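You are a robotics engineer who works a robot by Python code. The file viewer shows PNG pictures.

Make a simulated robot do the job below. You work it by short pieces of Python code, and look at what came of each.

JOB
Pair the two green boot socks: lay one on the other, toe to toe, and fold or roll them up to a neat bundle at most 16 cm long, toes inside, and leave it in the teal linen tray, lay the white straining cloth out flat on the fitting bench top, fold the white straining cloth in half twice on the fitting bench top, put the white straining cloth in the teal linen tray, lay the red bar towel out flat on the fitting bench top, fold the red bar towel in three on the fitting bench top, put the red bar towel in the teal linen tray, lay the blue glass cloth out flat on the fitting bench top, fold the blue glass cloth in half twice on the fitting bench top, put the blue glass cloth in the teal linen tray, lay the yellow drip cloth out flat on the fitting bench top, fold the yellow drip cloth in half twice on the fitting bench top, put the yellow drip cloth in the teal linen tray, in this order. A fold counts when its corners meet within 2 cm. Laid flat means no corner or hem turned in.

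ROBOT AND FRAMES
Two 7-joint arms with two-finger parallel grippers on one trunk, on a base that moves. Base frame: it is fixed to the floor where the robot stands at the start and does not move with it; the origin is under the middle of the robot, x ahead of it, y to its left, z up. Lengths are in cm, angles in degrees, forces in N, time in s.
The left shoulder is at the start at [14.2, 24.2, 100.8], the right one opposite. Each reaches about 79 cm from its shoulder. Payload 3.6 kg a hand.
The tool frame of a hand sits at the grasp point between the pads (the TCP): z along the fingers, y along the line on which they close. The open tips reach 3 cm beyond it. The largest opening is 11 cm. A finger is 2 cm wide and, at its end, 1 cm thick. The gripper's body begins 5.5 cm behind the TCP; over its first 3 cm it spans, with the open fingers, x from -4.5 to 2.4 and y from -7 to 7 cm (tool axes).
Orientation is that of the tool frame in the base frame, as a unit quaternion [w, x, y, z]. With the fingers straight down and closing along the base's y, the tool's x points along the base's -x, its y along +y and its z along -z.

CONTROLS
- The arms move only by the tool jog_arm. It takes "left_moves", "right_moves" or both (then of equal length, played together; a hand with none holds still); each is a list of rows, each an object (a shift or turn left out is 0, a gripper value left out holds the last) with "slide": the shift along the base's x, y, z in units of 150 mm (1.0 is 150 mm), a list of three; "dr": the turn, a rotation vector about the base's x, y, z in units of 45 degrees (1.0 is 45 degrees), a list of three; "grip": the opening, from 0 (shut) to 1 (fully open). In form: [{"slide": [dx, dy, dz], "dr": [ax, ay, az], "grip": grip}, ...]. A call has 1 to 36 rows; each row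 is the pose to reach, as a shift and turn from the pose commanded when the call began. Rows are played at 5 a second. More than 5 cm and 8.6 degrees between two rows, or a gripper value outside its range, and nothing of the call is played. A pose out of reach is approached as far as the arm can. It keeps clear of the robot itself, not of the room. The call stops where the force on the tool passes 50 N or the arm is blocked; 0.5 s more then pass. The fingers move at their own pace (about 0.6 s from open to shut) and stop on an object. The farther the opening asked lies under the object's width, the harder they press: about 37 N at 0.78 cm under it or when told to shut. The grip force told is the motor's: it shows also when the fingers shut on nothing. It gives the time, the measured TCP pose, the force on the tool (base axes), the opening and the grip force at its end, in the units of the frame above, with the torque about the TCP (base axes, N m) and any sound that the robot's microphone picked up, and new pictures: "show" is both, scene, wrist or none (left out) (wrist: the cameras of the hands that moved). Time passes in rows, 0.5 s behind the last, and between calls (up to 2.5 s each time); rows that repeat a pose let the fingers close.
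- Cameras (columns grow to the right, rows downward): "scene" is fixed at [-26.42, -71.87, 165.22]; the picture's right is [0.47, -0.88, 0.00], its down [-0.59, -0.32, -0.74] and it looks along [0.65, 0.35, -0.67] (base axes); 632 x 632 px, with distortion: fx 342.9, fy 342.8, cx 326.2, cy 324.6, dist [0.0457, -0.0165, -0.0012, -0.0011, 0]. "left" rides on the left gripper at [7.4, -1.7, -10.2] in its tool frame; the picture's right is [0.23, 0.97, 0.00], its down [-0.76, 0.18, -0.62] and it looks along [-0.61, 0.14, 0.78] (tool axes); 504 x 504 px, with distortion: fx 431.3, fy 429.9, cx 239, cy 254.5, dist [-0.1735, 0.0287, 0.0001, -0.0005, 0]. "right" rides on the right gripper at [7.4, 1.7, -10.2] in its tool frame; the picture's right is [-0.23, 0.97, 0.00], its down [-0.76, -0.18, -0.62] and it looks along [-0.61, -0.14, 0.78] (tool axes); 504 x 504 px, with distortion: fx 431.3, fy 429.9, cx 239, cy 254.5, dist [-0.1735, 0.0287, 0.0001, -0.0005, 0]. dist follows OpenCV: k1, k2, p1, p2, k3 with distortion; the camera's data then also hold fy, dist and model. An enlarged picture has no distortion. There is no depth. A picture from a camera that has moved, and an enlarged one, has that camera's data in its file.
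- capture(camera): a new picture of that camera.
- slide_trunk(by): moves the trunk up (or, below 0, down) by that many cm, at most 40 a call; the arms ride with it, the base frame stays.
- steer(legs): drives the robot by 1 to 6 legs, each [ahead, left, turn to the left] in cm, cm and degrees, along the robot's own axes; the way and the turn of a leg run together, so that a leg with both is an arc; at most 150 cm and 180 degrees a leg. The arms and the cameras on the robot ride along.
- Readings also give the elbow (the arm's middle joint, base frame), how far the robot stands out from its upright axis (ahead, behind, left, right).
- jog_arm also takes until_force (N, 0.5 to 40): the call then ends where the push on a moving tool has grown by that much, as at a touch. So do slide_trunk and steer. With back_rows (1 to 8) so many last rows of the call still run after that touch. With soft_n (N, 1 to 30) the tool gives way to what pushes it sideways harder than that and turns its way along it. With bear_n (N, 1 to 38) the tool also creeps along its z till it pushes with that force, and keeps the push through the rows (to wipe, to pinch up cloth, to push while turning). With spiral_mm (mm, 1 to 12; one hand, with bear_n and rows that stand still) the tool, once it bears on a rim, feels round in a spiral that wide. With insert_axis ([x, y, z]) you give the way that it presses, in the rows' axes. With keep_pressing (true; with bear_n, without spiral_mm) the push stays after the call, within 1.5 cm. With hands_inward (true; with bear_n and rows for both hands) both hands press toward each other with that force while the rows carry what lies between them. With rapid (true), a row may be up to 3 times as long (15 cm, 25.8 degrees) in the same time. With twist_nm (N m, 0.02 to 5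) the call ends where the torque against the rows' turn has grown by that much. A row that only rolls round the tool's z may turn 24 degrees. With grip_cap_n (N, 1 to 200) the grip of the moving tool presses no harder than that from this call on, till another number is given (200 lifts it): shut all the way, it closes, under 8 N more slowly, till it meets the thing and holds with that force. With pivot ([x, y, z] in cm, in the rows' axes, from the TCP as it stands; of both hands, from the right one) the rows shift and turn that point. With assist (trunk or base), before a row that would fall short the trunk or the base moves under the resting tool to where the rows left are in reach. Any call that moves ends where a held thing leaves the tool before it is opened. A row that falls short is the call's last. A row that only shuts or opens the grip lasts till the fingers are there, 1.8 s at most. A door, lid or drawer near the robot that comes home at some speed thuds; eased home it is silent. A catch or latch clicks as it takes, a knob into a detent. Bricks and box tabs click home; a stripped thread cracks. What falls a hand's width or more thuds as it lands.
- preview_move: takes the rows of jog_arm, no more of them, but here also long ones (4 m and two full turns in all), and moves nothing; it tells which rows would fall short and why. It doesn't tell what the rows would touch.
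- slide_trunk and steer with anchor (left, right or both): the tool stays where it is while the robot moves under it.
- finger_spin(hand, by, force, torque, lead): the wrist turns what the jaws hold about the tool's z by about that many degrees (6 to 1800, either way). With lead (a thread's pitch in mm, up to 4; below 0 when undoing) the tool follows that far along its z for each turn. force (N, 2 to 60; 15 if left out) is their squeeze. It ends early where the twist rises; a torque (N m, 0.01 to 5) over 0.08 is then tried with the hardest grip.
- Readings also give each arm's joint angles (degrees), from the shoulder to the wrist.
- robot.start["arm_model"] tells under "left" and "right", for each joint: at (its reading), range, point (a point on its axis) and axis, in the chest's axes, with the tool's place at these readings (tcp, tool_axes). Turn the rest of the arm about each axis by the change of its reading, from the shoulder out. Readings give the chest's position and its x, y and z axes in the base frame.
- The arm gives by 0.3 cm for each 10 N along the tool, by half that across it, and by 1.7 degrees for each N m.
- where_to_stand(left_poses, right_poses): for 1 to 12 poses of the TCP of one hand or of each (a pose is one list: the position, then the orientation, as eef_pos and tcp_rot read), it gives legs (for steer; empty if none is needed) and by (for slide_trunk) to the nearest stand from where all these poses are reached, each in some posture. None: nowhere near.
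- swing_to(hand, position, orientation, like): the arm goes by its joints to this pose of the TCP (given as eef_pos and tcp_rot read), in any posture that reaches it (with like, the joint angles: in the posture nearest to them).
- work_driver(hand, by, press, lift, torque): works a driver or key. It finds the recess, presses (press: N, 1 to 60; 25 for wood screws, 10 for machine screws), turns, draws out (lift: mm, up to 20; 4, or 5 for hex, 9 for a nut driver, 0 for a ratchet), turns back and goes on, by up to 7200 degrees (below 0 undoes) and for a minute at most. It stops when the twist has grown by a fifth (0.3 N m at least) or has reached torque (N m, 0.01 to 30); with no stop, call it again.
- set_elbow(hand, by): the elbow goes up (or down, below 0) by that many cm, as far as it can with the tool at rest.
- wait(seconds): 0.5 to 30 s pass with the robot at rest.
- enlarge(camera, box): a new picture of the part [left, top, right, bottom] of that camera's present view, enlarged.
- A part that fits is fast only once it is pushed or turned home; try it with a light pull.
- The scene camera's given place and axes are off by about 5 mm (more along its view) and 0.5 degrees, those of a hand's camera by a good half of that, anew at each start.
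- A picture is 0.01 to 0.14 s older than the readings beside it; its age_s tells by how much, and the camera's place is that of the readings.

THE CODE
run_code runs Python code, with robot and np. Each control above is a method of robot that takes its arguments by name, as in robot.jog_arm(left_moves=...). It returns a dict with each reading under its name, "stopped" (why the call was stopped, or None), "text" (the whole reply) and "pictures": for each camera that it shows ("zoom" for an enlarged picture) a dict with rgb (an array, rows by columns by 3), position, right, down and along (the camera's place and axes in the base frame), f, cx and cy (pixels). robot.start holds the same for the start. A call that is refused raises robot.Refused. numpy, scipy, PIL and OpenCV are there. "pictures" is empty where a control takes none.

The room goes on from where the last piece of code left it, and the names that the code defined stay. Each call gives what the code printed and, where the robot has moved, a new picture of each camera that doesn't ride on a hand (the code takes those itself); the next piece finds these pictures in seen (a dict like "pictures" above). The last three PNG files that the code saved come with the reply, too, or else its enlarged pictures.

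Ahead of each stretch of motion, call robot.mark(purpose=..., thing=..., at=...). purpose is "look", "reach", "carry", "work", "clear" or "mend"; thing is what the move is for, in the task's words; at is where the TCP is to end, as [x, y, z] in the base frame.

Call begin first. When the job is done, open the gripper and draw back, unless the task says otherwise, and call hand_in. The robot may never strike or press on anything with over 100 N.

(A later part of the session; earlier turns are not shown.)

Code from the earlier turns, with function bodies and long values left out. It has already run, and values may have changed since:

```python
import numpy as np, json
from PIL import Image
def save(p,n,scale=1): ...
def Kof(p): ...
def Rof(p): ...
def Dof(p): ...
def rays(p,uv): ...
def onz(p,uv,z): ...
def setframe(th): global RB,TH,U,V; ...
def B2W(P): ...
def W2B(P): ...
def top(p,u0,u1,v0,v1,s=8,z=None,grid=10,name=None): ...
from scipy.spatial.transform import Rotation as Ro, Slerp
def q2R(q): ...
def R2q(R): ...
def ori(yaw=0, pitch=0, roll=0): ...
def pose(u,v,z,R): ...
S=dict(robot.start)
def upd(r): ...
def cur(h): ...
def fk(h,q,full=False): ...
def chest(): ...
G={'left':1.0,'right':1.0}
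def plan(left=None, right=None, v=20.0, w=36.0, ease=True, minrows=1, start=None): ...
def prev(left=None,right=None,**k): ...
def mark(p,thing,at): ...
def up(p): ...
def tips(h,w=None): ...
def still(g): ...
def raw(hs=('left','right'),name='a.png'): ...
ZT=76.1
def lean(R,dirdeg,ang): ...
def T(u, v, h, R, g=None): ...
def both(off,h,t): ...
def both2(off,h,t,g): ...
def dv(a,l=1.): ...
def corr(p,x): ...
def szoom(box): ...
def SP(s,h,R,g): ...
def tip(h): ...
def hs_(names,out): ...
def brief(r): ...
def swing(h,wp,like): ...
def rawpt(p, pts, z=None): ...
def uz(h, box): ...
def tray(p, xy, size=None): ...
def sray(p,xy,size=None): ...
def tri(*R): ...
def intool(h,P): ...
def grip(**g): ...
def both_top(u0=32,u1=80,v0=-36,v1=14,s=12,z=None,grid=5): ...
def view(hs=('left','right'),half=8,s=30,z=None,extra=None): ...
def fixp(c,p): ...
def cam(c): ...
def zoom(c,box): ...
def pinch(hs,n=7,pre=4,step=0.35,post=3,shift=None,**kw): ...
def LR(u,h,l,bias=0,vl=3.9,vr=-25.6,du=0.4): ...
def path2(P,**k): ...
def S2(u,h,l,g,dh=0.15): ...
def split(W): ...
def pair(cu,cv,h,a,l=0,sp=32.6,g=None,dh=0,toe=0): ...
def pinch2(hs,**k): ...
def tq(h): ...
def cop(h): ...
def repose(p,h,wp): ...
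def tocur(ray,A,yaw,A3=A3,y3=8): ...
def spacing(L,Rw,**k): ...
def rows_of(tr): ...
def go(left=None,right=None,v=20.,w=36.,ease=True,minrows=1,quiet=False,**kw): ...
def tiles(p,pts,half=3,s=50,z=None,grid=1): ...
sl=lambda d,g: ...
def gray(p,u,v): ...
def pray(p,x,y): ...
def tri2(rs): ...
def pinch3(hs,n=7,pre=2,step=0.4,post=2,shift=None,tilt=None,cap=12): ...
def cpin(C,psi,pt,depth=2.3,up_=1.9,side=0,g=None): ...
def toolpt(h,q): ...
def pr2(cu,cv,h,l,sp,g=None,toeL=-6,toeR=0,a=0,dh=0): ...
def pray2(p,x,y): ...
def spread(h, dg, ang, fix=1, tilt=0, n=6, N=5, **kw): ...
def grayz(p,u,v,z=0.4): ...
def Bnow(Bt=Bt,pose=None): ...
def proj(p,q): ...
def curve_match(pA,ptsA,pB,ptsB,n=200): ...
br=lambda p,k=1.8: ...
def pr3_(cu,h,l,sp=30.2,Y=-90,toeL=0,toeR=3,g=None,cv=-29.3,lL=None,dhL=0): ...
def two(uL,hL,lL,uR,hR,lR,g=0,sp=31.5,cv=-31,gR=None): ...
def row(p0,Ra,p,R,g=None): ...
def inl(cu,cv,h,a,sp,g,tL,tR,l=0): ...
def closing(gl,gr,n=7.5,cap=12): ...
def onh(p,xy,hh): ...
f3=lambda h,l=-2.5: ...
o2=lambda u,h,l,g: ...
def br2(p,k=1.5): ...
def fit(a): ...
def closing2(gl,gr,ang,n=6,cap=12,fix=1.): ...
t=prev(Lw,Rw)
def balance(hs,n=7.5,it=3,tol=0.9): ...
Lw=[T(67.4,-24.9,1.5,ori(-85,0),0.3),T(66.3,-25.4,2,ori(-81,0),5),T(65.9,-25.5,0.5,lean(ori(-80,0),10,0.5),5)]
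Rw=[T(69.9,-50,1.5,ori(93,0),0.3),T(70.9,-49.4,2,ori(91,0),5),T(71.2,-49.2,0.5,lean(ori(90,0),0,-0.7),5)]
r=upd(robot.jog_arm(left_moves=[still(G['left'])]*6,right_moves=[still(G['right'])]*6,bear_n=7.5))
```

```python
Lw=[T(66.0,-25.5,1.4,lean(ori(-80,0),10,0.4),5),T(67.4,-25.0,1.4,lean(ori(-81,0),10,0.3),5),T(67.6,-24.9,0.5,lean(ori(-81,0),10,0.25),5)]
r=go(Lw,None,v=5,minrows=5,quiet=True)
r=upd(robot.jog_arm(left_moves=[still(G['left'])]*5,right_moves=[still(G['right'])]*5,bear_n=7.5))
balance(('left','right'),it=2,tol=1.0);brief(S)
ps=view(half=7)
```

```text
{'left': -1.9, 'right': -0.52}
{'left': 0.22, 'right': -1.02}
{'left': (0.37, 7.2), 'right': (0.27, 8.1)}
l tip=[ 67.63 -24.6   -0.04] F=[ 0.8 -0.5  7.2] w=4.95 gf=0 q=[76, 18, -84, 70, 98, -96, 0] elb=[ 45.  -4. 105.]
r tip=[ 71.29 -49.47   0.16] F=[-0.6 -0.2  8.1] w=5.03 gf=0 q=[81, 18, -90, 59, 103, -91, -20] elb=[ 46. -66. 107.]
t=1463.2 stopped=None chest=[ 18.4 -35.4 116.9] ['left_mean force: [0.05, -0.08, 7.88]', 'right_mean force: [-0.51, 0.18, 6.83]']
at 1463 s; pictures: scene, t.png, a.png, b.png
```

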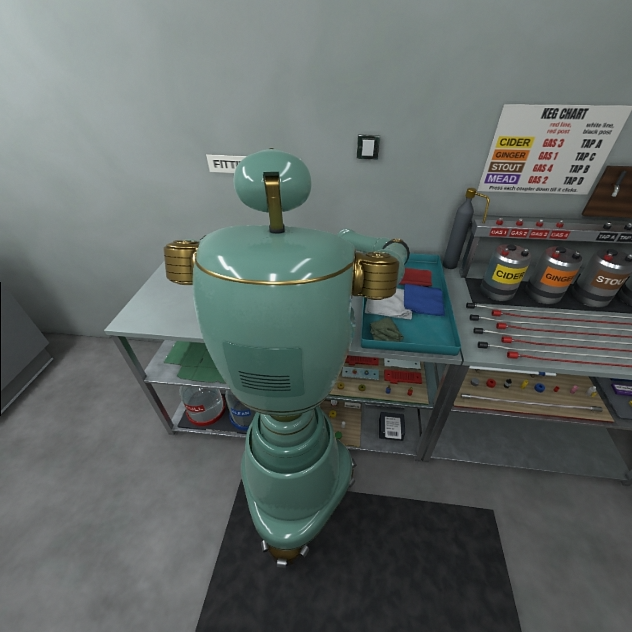

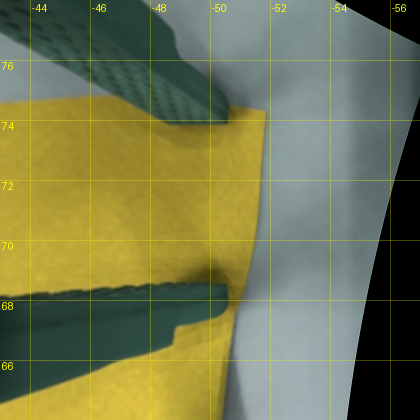

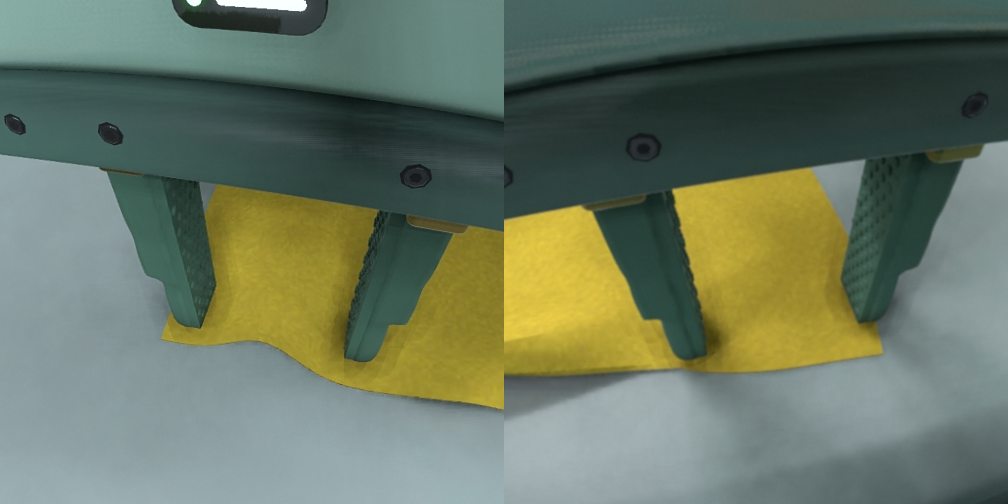

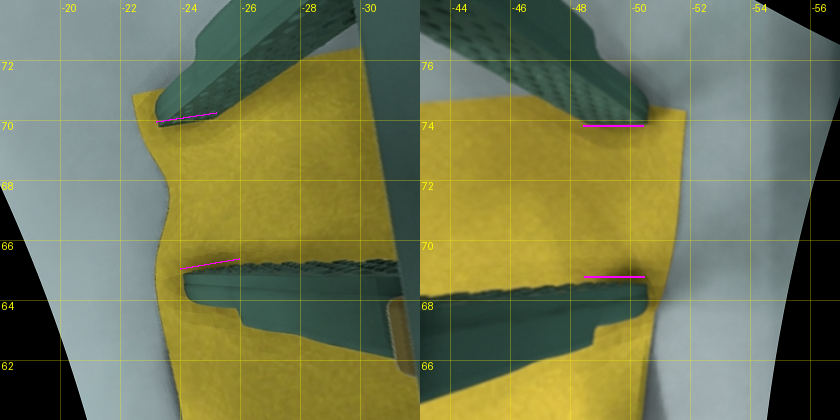

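```python
r=pinch3(('left','right'),n=7.5,pre=0)
ps=view(half=7)
```

```text
stopped in row 11 (left hand): the held thing left the tool; the commanded pose is now the measured one
l tip=[ 67.53 -24.5    0.11] F=[-0.3  1.2  4.4] w=0.19 gf=18 q=[76, 18, -83, 70, 98, -96, 0] elb=[ 45.  -4. 105.]
r tip=[ 71.28 -49.5    0.2 ] F=[0.2 0.5 4.8] w=0.21 gf=10 q=[81, 18, -89, 59, 103, -91, -20] elb=[ 46. -67. 107.]
t=1475.5 stopped=None chest=[ 18.5 -35.3 117. ] ['left_mean force: [0.61, -0.25, 5.31]', 'right_mean force: [-0.75, 0.78, 5.22]']
at 1476 s; pictures: scene, t.png, a.png, b.png
```

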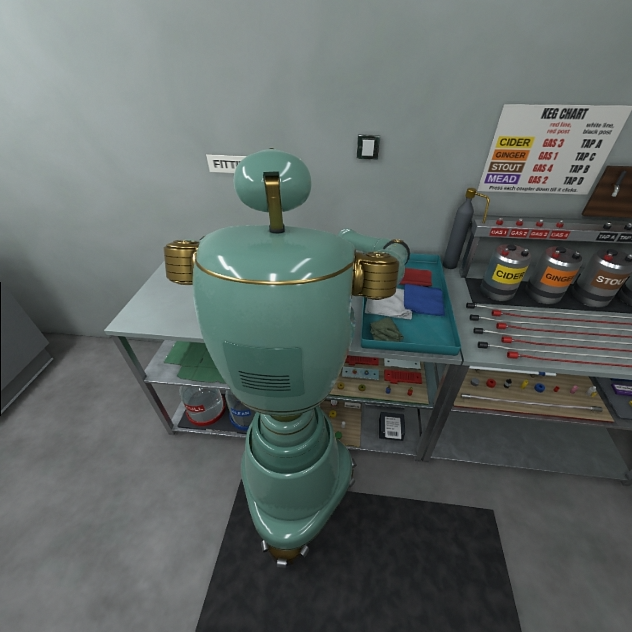

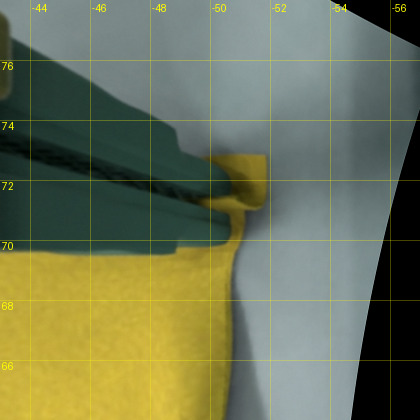

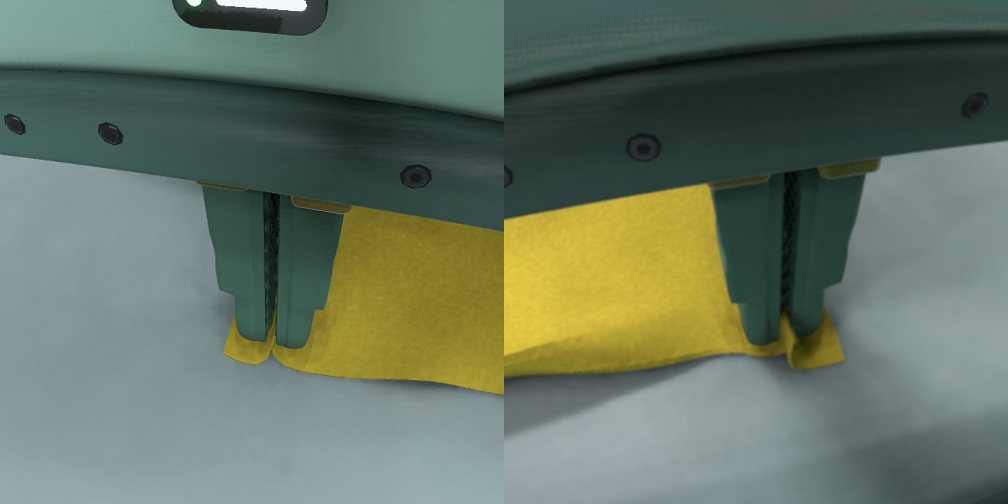

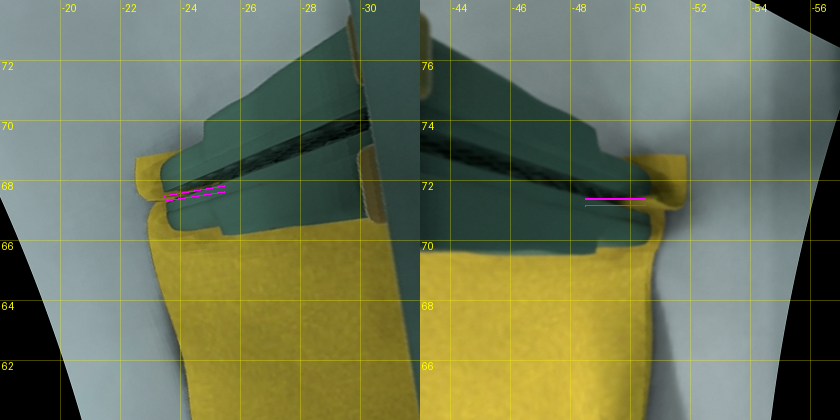

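```python
cv_=-35.6;sp_=25.3
W=[(T(67.2,-24.5,2.5,ori(-81,0),0),T(70.9,-49.5,2.5,ori(92,0),0)),pair(62,-36.2,13,4,0,sp_,0),pair(54,cv_,21,0,-3,sp_,0)]
Lw,Rw=split(W);t=prev(Lw,Rw)
if 'every' in t:
    mark('mend','lay the yellow drip cloth out flat again',[54,cv_,ZT+35])
    r=go(Lw,Rw,v=15,quiet=True)
    if not r['stopped']:
        r=upd(robot.slide_trunk(by=11));brief(r)
    ps={h:cam(h) for h in('left','right')};Image.fromarray(np.hstack([up(ps[h]) for h in ps])).save('a.png')
    zl=uz('left',[170,320,354,504]);zr=uz('right',[180,320,364,504])
    Image.fromarray(np.hstack([br2(zl,1.2),br2(zr,1.2)])).save('c.png')
```

```text
8 rows: every row is in reach
l tip=[ 54.13 -23.12  31.72] F=[-0.1  0.2 -0.4] w=0.19 gf=18 q=[105, 34, -96, 109, 132, -105, 18] elb=[ 41.   4. 132.]
r tip=[ 54.02 -48.02  31.67] F=[-0.1  0.7 -0.3] w=0.21 gf=10 q=[107, 36, -99, 112, 132, -103, 17] elb=[ 41. -75. 133.]
t=1480.8 stopped=None chest=[ 16.  -35.4 127.7] []
at 1482 s; pictures: scene, a.png, c.png
```

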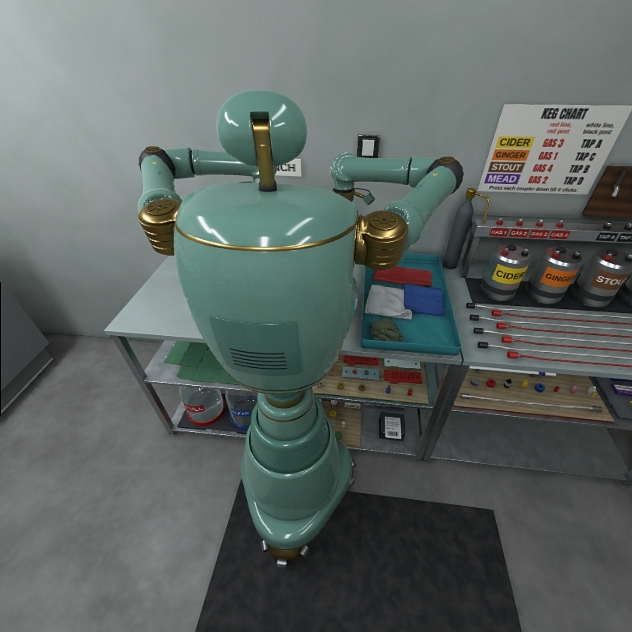

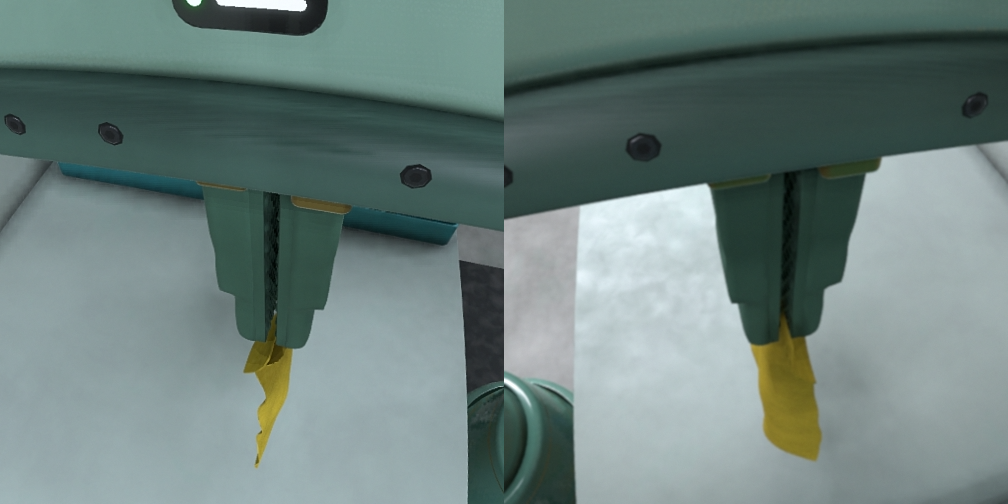

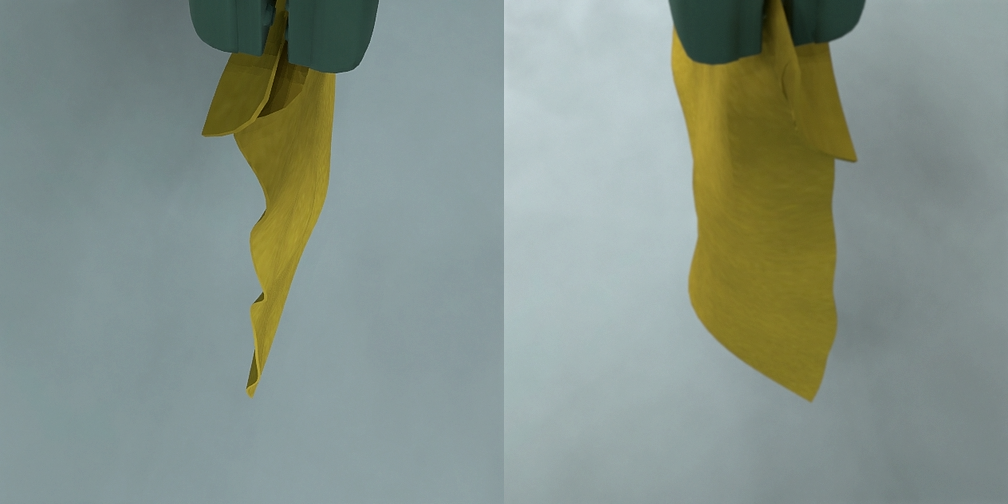

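```python
sp_=25.7;cv_=-35.3;l=-25
P1=[(46,30.5,-10),(36,29,l+4),(30.3,26.5,l),(30.1,17,l-1)]
P2=[(36,13.5,l),(45,9.5,l+4),(55,5.5,-12),(63.8,2.8,-4)]
W=[pair(u,cv_,h,0,l_,sp_,0) for u,h,l_ in P1+P2]
Lw,Rw=split(W);t=prev(Lw,Rw,v=15)
if 'every' in t:
    r=go(Lw[:4],Rw[:4],v=15)
    ps={h:cam(h) for h in('left','right')};Image.fromarray(np.hstack([up(ps[h]) for h in ps])).save('a.png')
```

```text
24 rows: every row is in reach
l tip=[ 29.93 -22.54  16.96] F=[ 0.2 -0.7 -0.4] w=0.19 gf=17 q=[81, 37, -109, 134, 114, -90, 32] elb=[ 39.   5. 120.]
r tip=[ 30.19 -48.5   16.88] F=[-0.5  0.2  0. ] w=0.21 gf=11 q=[82, 38, -111, 134, 113, -87, 32] elb=[ 40. -76. 121.]
t=1486.2 stopped=None chest=[ 15.8 -35.4 128. ] []
at 1486 s; pictures: scene, a.png
```

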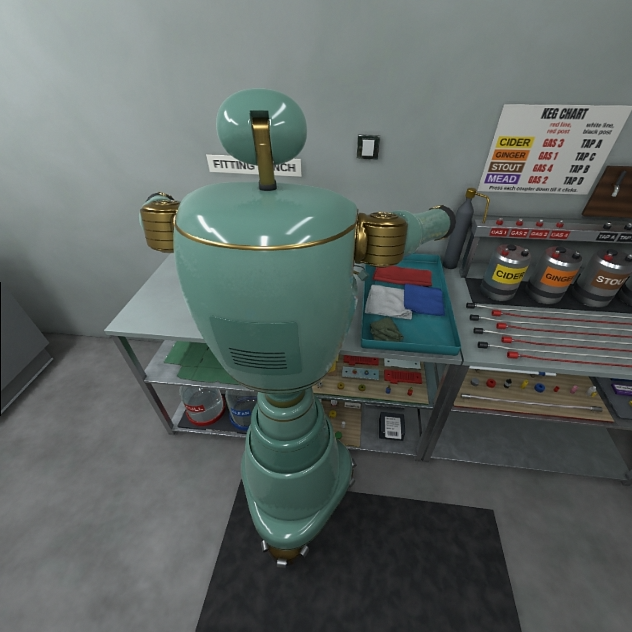

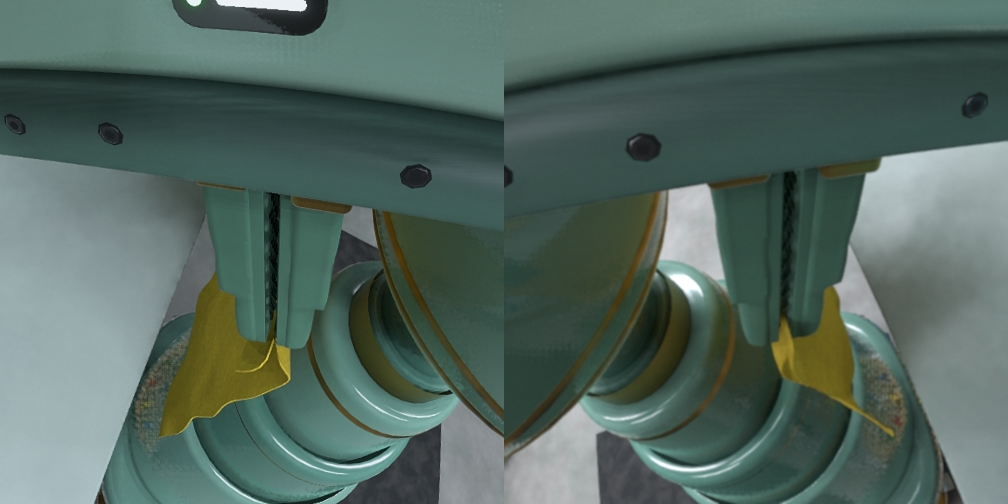

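```python
r=go(Lw[4:],Rw[4:],v=14,quiet=True)
if not r['stopped']:
    zl=uz('left',[185,280,325,420]);zr=uz('right',[220,280,360,420]);A=np.hstack([up(zl),up(zr)])
    W=[pair(64.2,cv_,1.9,0,0,sp_,0),pair(63.5,cv_,1.0,0,1,sp_,0),pair(62.8,cv_,0.35,0,0.5,sp_,0)]
    Lw,Rw=split(W);t=prev(Lw,Rw)
    if 'every' in t:
        r=go(Lw,Rw,v=5,minrows=5)
        zl=uz('left',[185,280,325,420]);zr=uz('right',[220,280,360,420])
        Image.fromarray(np.vstack([A,np.hstack([up(zl),up(zr)])])).save('a.png')
```

```text
3 rows: every row is in reach
l tip=[ 62.79 -22.57   0.67] F=[-0.2 -0.2 -0.3] w=0.19 gf=18 q=[69, 16, -100, 61, 93, -72, -19] elb=[ 41.  -5. 114.]
r tip=[ 62.95 -48.09   0.31] F=[-0.6  0.2 -0.7] w=0.21 gf=10 q=[69, 17, -102, 61, 94, -71, -19] elb=[ 41. -66. 114.]
t=1493.8 stopped=None chest=[ 15.8 -35.5 128. ] []
at 1494 s; pictures: scene, a.png
```

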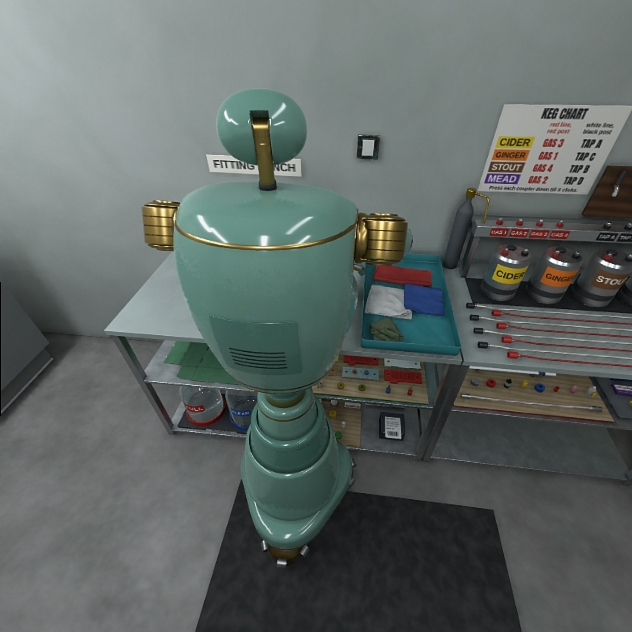

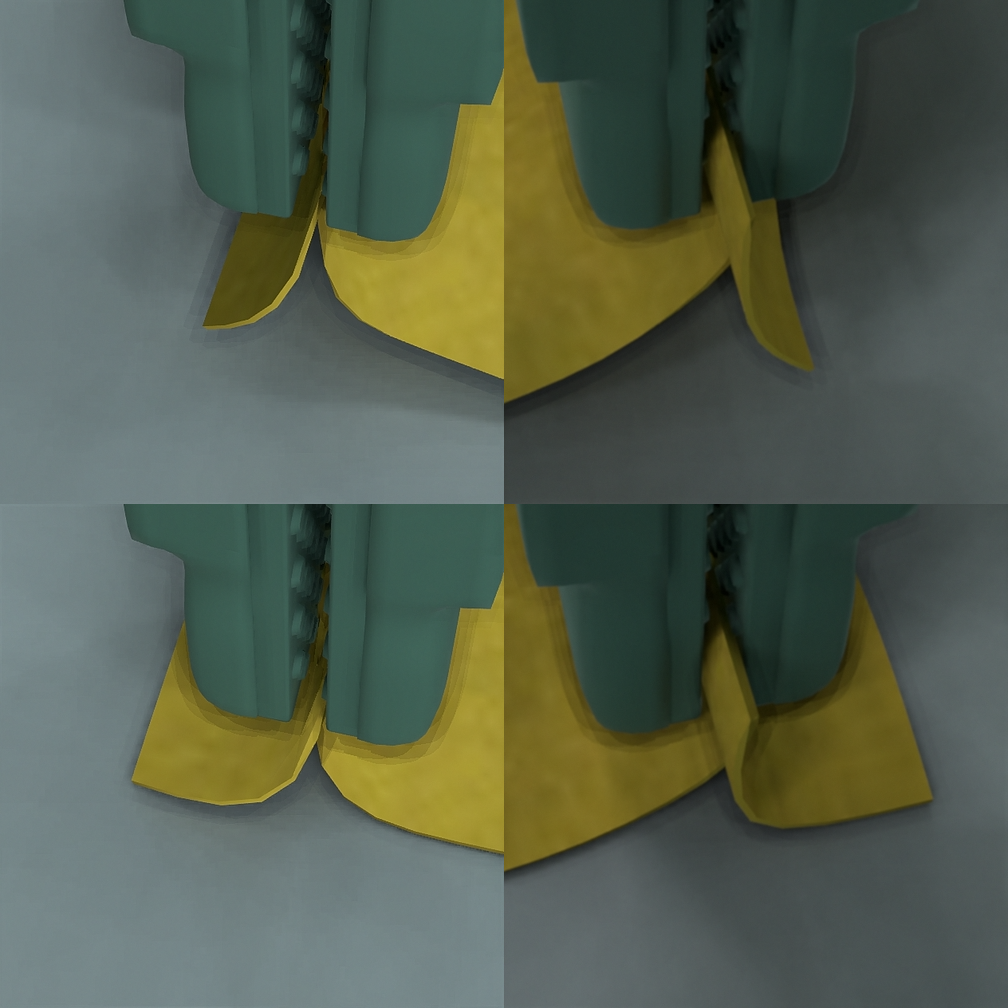

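```python
drr=[float(x) for x in np.degrees(lean(Ro.identity(),0,-1.2).as_rotvec())/45]
N=8;rows=[]
for k in [0,0,0,0]+list(range(1,N+1)):
    d=sl([2.5*k/N,0,0],(0.2*(k>0)+4.2*k/N)/11);d['dr']=drr;rows.append(d)
t=robot.preview_move(left_moves=rows,right_moves=rows)['text'];print(t)
r=upd(robot.jog_arm(left_moves=rows,right_moves=rows,bear_n=5));G['left']=G['right']=4.4/11;brief(r);print(cop('left'),cop('right'))
W=[pair(64.9,cv_,3,0,-1,sp_,4.4),pair(59,cv_,15,0,-2,sp_+1,5.2),pair(53.5,cv_,25,0,-3,sp_+2,6)]
Lw,Rw=split(W);t=prev(Lw,Rw)
if 'every' in t:
    r=go(Lw,Rw,v=18)
    ps=both_top(32,74,-58,-14,s=11)
```

```text
every row is in reach
l tip=[ 65.29 -22.18   0.11] F=[-0.6 -3.   9.7] w=3.92 gf=0 q=[67, 11, -98, 46, 97, -73, -30] elb=[ 41.  -8. 113.]
r tip=[ 65.34 -48.34   0.13] F=[-0.6  1.7  8.4] w=3.91 gf=0 q=[68, 12, -99, 48, 98, -73, -28] elb=[ 42. -63. 113.]
t=1496.4 stopped=None chest=[ 15.7 -35.4 128. ] ['left hand out of reach, approached as far as the arm can: row 11 (row 11: the arm is stretched; short by 0.2 cm and 0.0 degrees)']
(2.59, 9.7) (-2.03, 8.4)
8 rows: every row is in reach
l tip=[ 53.15 -21.78  24.6 ] F=[-0.4  0.1  0.2] w=5.99 gf=0 q=[95, 36, -98, 112, 119, -100, 16] elb=[ 40.   5. 127.]
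r tip=[ 53.06 -48.91  24.66] F=[ 0.2 -0.6 -0.4] w=6.02 gf=0 q=[97, 37, -100, 113, 119, -97, 16] elb=[ 41. -76. 128.]
t=1499.5 stopped=None chest=[ 15.9 -35.5 127.9] []
at 1500 s; pictures: scene, t2.png, a.png, b.png
```

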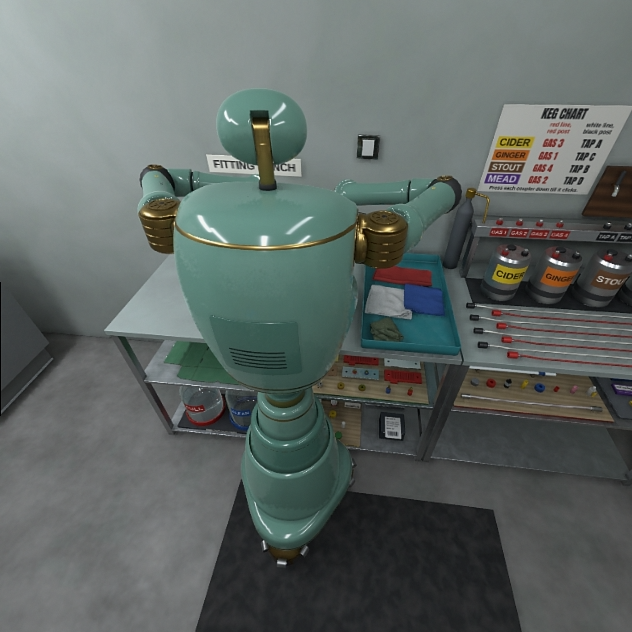

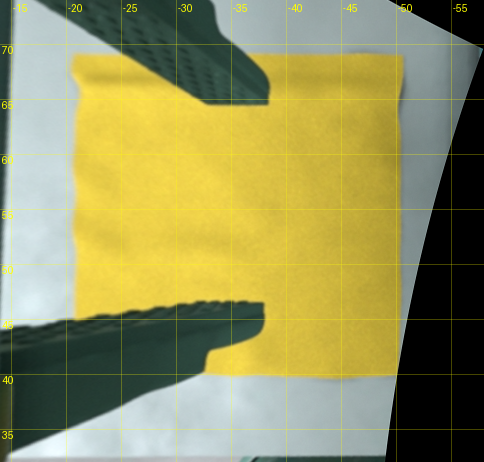

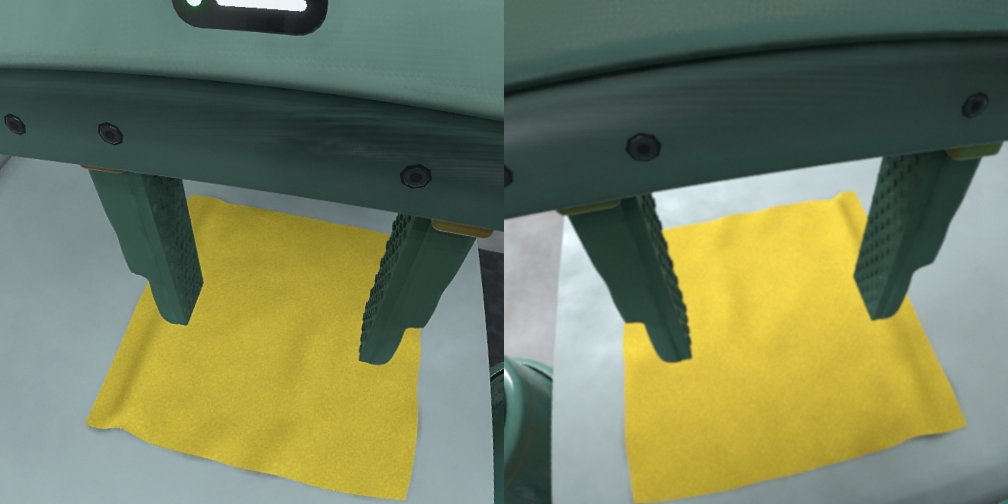

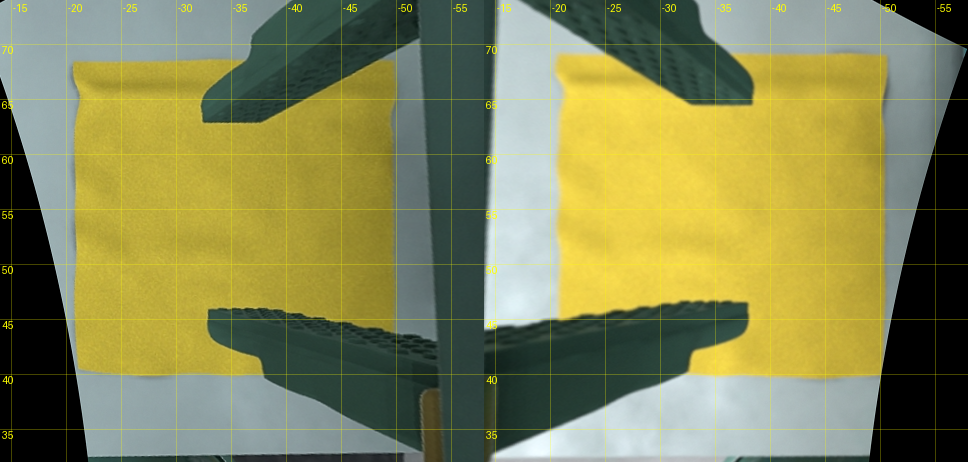

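```python
mark('reach','middles of the yellow drip cloth\'s side edges',[54.4,-35.5,ZT+3])
r=upd(robot.slide_trunk(by=-11))
ps=both_top(36,72,-54,-16,s=13);Image.open('b.png').save('c.png')
Lw=[T(54.35,-22.7,4,ori(-90,0),6),T(54.4,-22.8,0.5,ori(-90,0),6)]
Rw=[T(54.3,-48.4,4,ori(90,0),6),T(54.35,-48.25,0.5,ori(90,0),6)]
t=prev(Lw,Rw)
if 'every' in t:
    go(Lw,Rw,v=12,quiet=True)
    r=upd(robot.jog_arm(left_moves=[still(G['left'])]*6,right_moves=[still(G['right'])]*6,bear_n=7.5))
    balance(('left','right'),it=2,tol=1.2);brief(S)
    ps=view(half=7)
```

```text
5 rows: every row is in reach
{'left': -0.25, 'right': 0.16}
l tip=[ 54.56 -22.86   0.04] F=[0.7 0.6 7.3] w=5.99 gf=0 q=[83, 32, -102, 106, 94, -88, 14] elb=[ 43.   3. 108.]
r tip=[ 54.48 -48.2   -0.02] F=[-0.7  0.3  6.7] w=6.02 gf=0 q=[84, 34, -104, 108, 93, -87, 15] elb=[ 43. -74. 109.]
t=1504.6 stopped=None chest=[ 18.5 -35.4 116.8] ['left_mean force: [0.37, -0.04, 5.15]', 'right_mean force: [0.51, 0.32, 4.77]']
at 1505 s; pictures: scene, t.png, a.png, b.png
```

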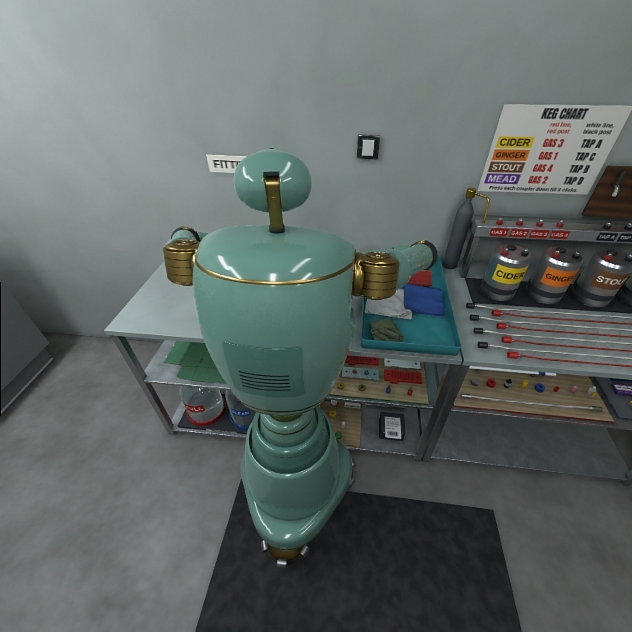

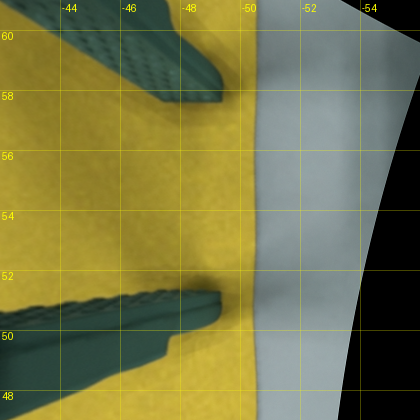

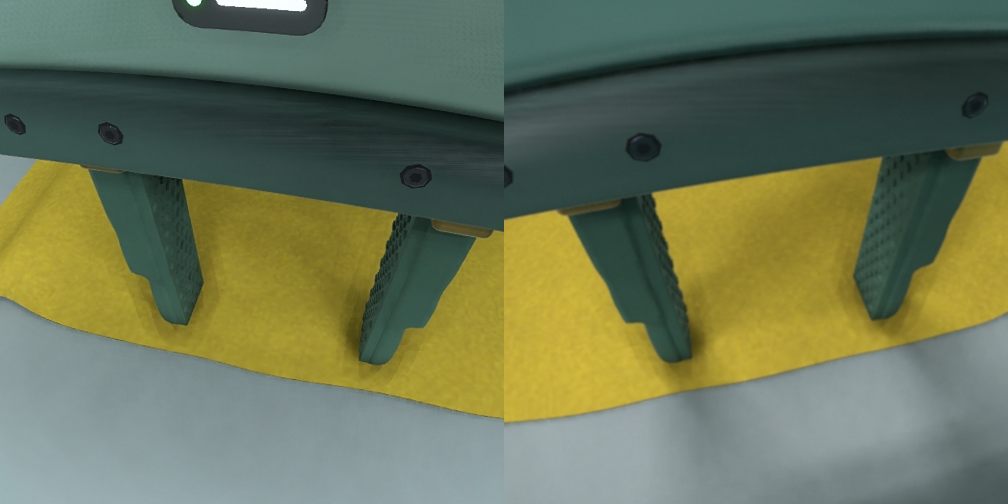

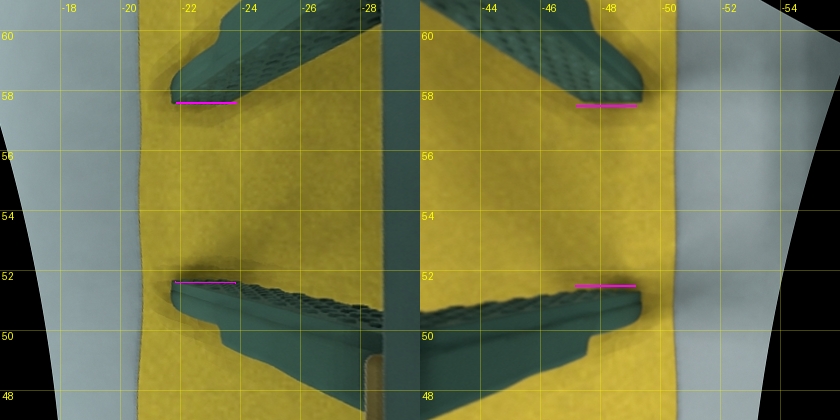

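```python
mark('work','first fold of the yellow drip cloth',[54.5,-35.5,ZT+3])
r=pinch3(('left','right'),n=7.5,pre=0)
ps=view(half=7)
```

```text
stopped in row 14 (right hand): the held thing left the tool; the commanded pose is now the measured one
l tip=[ 54.56 -22.77   0.03] F=[-1.2  0.9  5.1] w=0.19 gf=12 q=[83, 33, -102, 106, 94, -88, 14] elb=[ 43.   3. 108.]
r tip=[ 54.59 -48.41   0.06] F=[-1.6 -0.2  6.2] w=0.23 gf=12 q=[83, 34, -103, 108, 93, -87, 15] elb=[ 43. -75. 108.]
t=1521.5 stopped=None chest=[ 18.6 -35.4 117. ] ['left_mean force: [-0.6, 0.34, 7.06]', 'right_mean force: [-0.21, -0.64, 6.68]']
at 1522 s; pictures: scene, t.png, a.png, b.png
```

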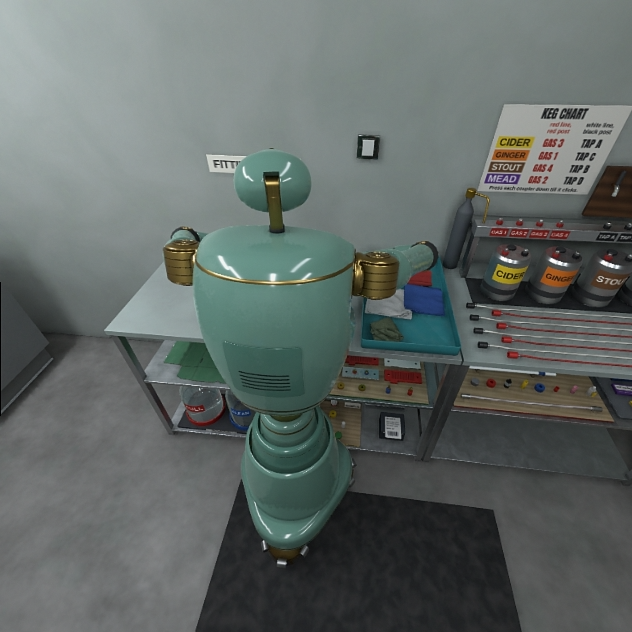

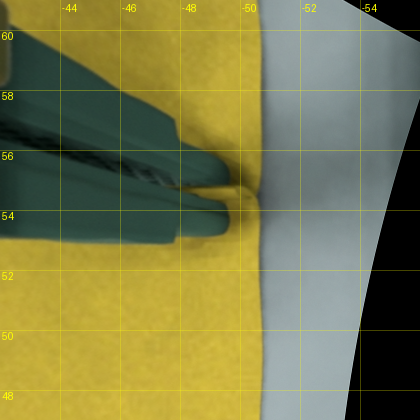

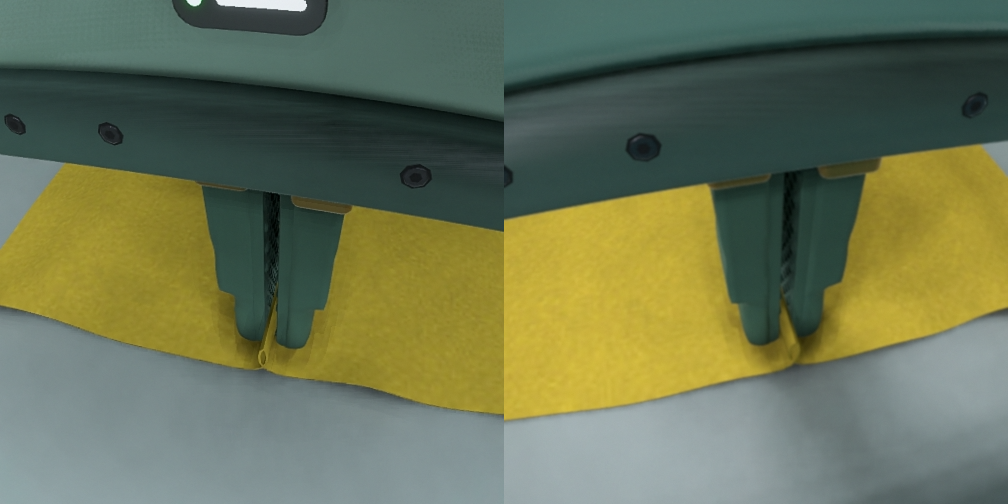

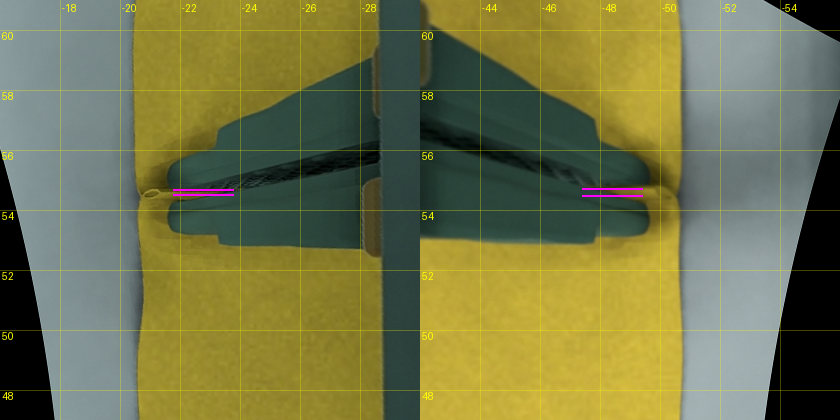

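```python
cv_=-35.5;sp_=25.55
W=[pair(54.55,-35.6,2,0,0,25.6,0),pair(54,cv_,9,0,-2,sp_,0),pair(51.5,cv_,16.5,0,-7,sp_,0),pair(44,cv_,17,0,-16,sp_,0)]
Lw,Rw=split(W);t=prev(Lw,Rw)
if 'every' in t:
    mark('work','first fold of the yellow drip cloth',[59,cv_,ZT+4])
    r=go(Lw,Rw,v=12)
    zl=uz('left',[130,320,310,500]);zr=uz('right',[240,320,420,500])
    Image.fromarray(np.hstack([up(zl),up(zr)])).save('b.png')
```

```text
8 rows: every row is in reach
l tip=[ 43.91 -22.7   16.79] F=[ 0.2  0.  -0.6] w=0.19 gf=12 q=[106, 37, -101, 127, 135, -99, 28] elb=[ 43.   5. 119.]
r tip=[ 43.93 -48.26  16.69] F=[ 0.7 -0.3 -0.1] w=0.23 gf=12 q=[106, 39, -101, 128, 134, -98, 27] elb=[ 43. -77. 119.]
t=1524.9 stopped=None chest=[ 18.6 -35.4 117. ] []
at 1525 s; pictures: scene, b.png
```

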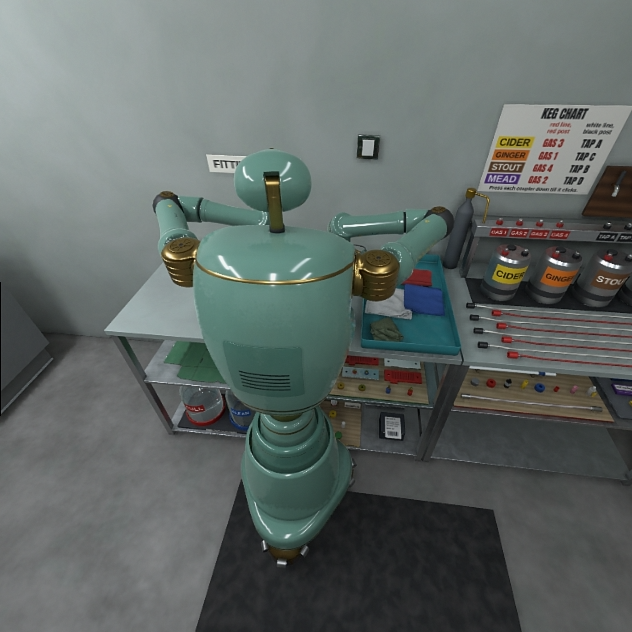

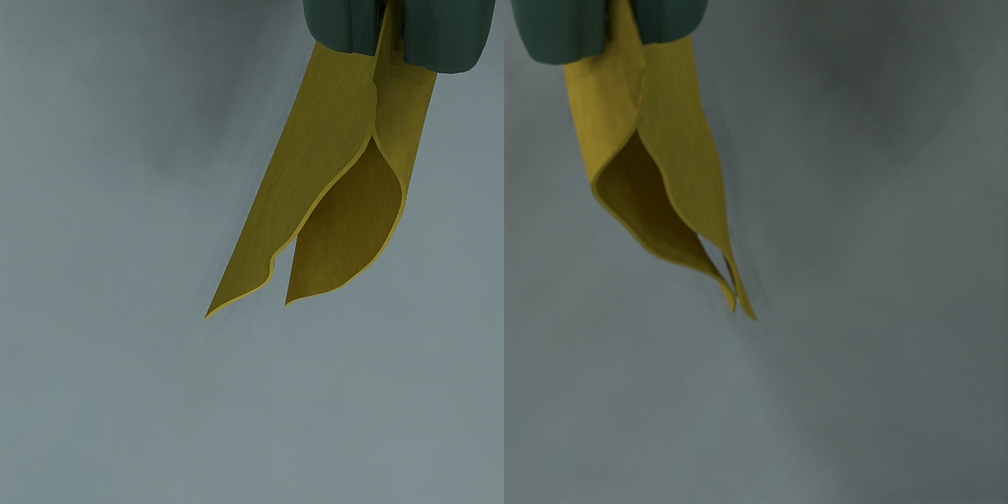

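```python
for l in(-29,-32,-35):
    P=[(34.5,16,l+3),(30.2,14.2,l),(30.1,8.6,l),(36,6,l),(47,3.5,-21),(60,1,-18)]
    W=[pair(u,cv_,h,0,l_,sp_,0) for u,h,l_ in P]
    Lw,Rw=split(W);t=prev(Lw,Rw,v=13)
    if 'every' in t:break
if 'every' in t:
    r=go(Lw,Rw,v=13)
    if not r['stopped'] and min(r['left_gripper_width'],r['right_gripper_width'])>0.1:
        mark('clear','yellow drip cloth after the first fold',[56,cv_,ZT+16])
        W=[pair(61.3,cv_,1.2,0,-11,sp_,3.4),pair(63.2,cv_,1.6,0,-5,sp_,4)]
        r=go(*split(W),v=5,minrows=6,quiet=True)
        W=[pair(63,cv_,5,0,-4,sp_,4.5),pair(56,cv_,13,0,-4,sp_+1,6)]
        r=go(*split(W),v=16)
    ps=both_top(38,70,-55,-15,s=12)
    z1=uz('left',[345,410,435,500]);z2=uz('right',[105,410,195,500]);z3=uz('left',[120,375,210,465]);z4=uz('right',[330,360,420,450])
    Image.fromarray(np.vstack([np.hstack([up(z1),up(z2)]),np.hstack([up(z3),up(z4)])])).save('c.png')
```

```text
21 rows: left hand would fall short: row 6 (row 6: the arm would meet the robot's body; short by 0.3 cm and 0.0 degrees; another posture of the arm reaches the last pose; with assist the robot looks for a place from which the rows are in reach)
20 rows: every row is in reach
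l tip=[ 59.98 -22.69   1.13] F=[-0.   0.2  0.2] w=0.19 gf=12 q=[85, 22, -99, 74, 125, -99, -9] elb=[ 45.  -2. 109.]
r tip=[ 59.86 -48.34   1.04] F=[-1.   0.5  0.6] w=0.22 gf=12 q=[86, 23, -100, 76, 125, -98, -8] elb=[ 46. -69. 109.]
t=1530.0 stopped=None chest=[ 18.6 -35.4 117. ] []
l tip=[ 56.28 -22.17  13.02] F=[ 0.4 -0.1  0. ] w=6.03 gf=0 q=[100, 35, -99, 110, 120, -98, 14] elb=[ 44.   4. 117.]
r tip=[ 56.   -49.03  12.91] F=[-0.6 -0.1  0. ] w=6.04 gf=0 q=[101, 37, -100, 112, 120, -98, 15] elb=[ 44. -76. 117.]
t=1534.6 stopped=None chest=[ 18.6 -35.4 117. ] []
at 1535 s; pictures: scene, a.png, b.png, c.png
```

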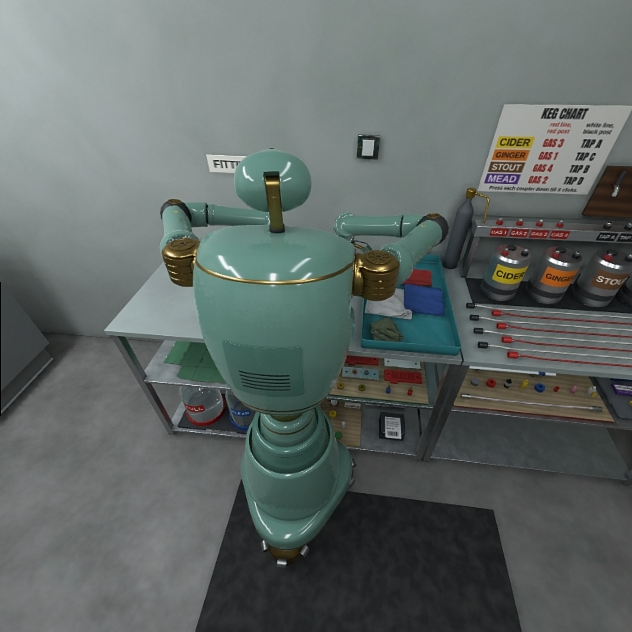

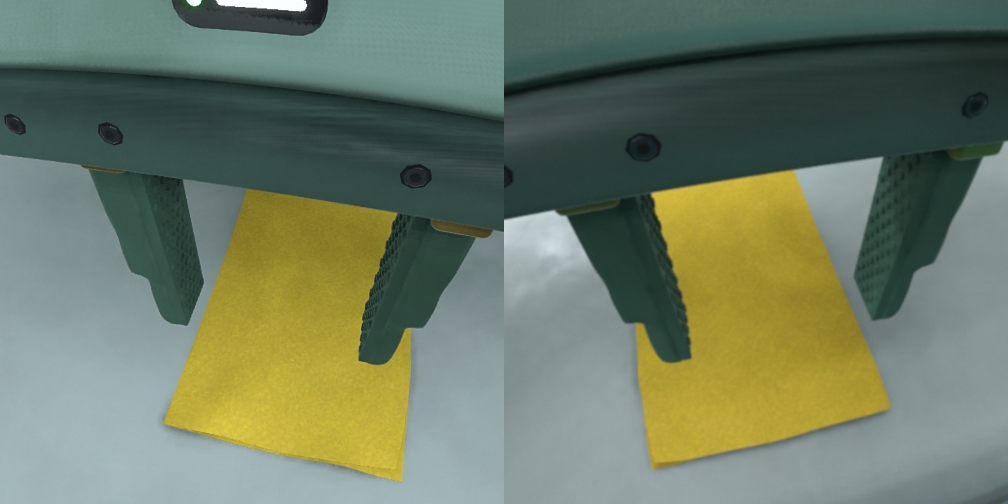

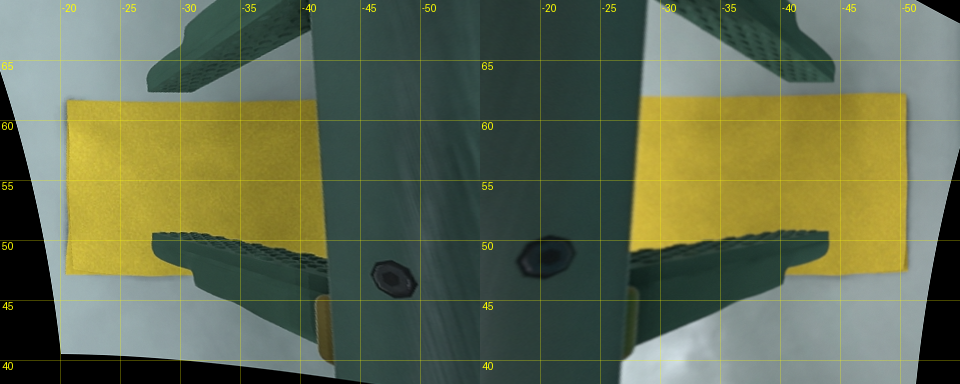

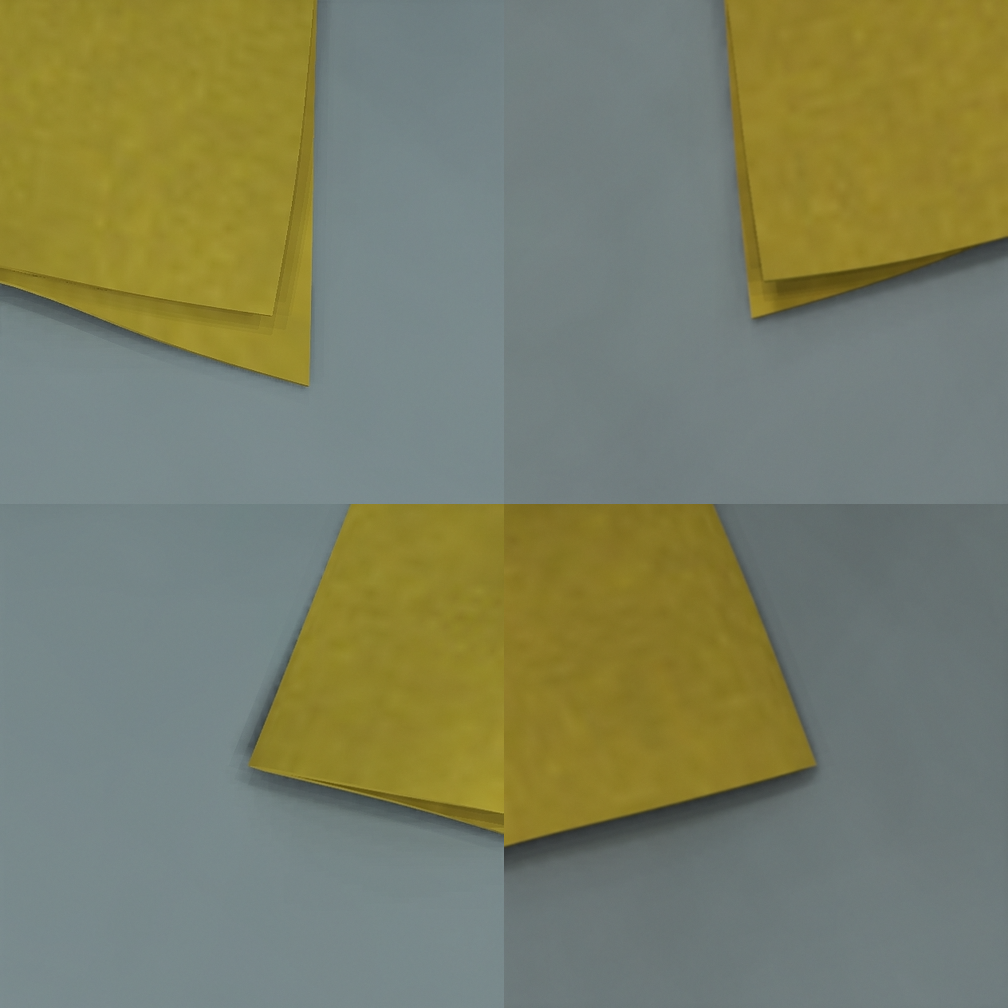

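```python
for nm,p,xy in(('NL',z1,(309,386)),('NR',z2,(752-504,318)),('FL',z3,(250,767-504)),('FR',z4,(816-504,767-504))):print(nm,onh(p,xy,0.15).round(2))
cu_,cv_,sp_=54.55,-35.65,11.4
W=[inl(55.5,-35.6,10,35,21,6.3,2,3),inl(55,-35.6,7,68,14,6.8,5,7),inl(cu_,cv_,3.5,90,sp_,7,5,9)]
Lw,Rw=split(W);t=prev(Lw,Rw)
if 'every' in t:
    mark('reach','middle of the yellow strip for the second fold',[cu_,cv_,ZT+3])
    r=go(Lw,Rw,v=16)
    ps=both_top(42,68,-55,-16,s=12)
```

```text
NL [ 47.18 -20.45   0.15]
NR [ 47.39 -50.67   0.15]
FL [ 61.64 -20.55   0.15]
FR [ 62.15 -50.55   0.15]
14 rows: every row is in reach
l tip=[ 48.78 -35.57   3.56] F=[0.1 0.3 0.5] w=6.97 gf=0 q=[98, 8, -115, 110, 95, -81, 131] elb=[ 48.  -9. 114.]
r tip=[ 60.18 -35.61   3.65] F=[ 0.2 -0.1  0.1] w=6.93 gf=0 q=[81, 8, -88, 73, 113, -106, -80] elb=[ 47. -61. 107.]
t=1538.6 stopped=None chest=[ 18.6 -35.4 117. ] []
at 1539 s; pictures: scene, t2.png, a.png, b.png
```

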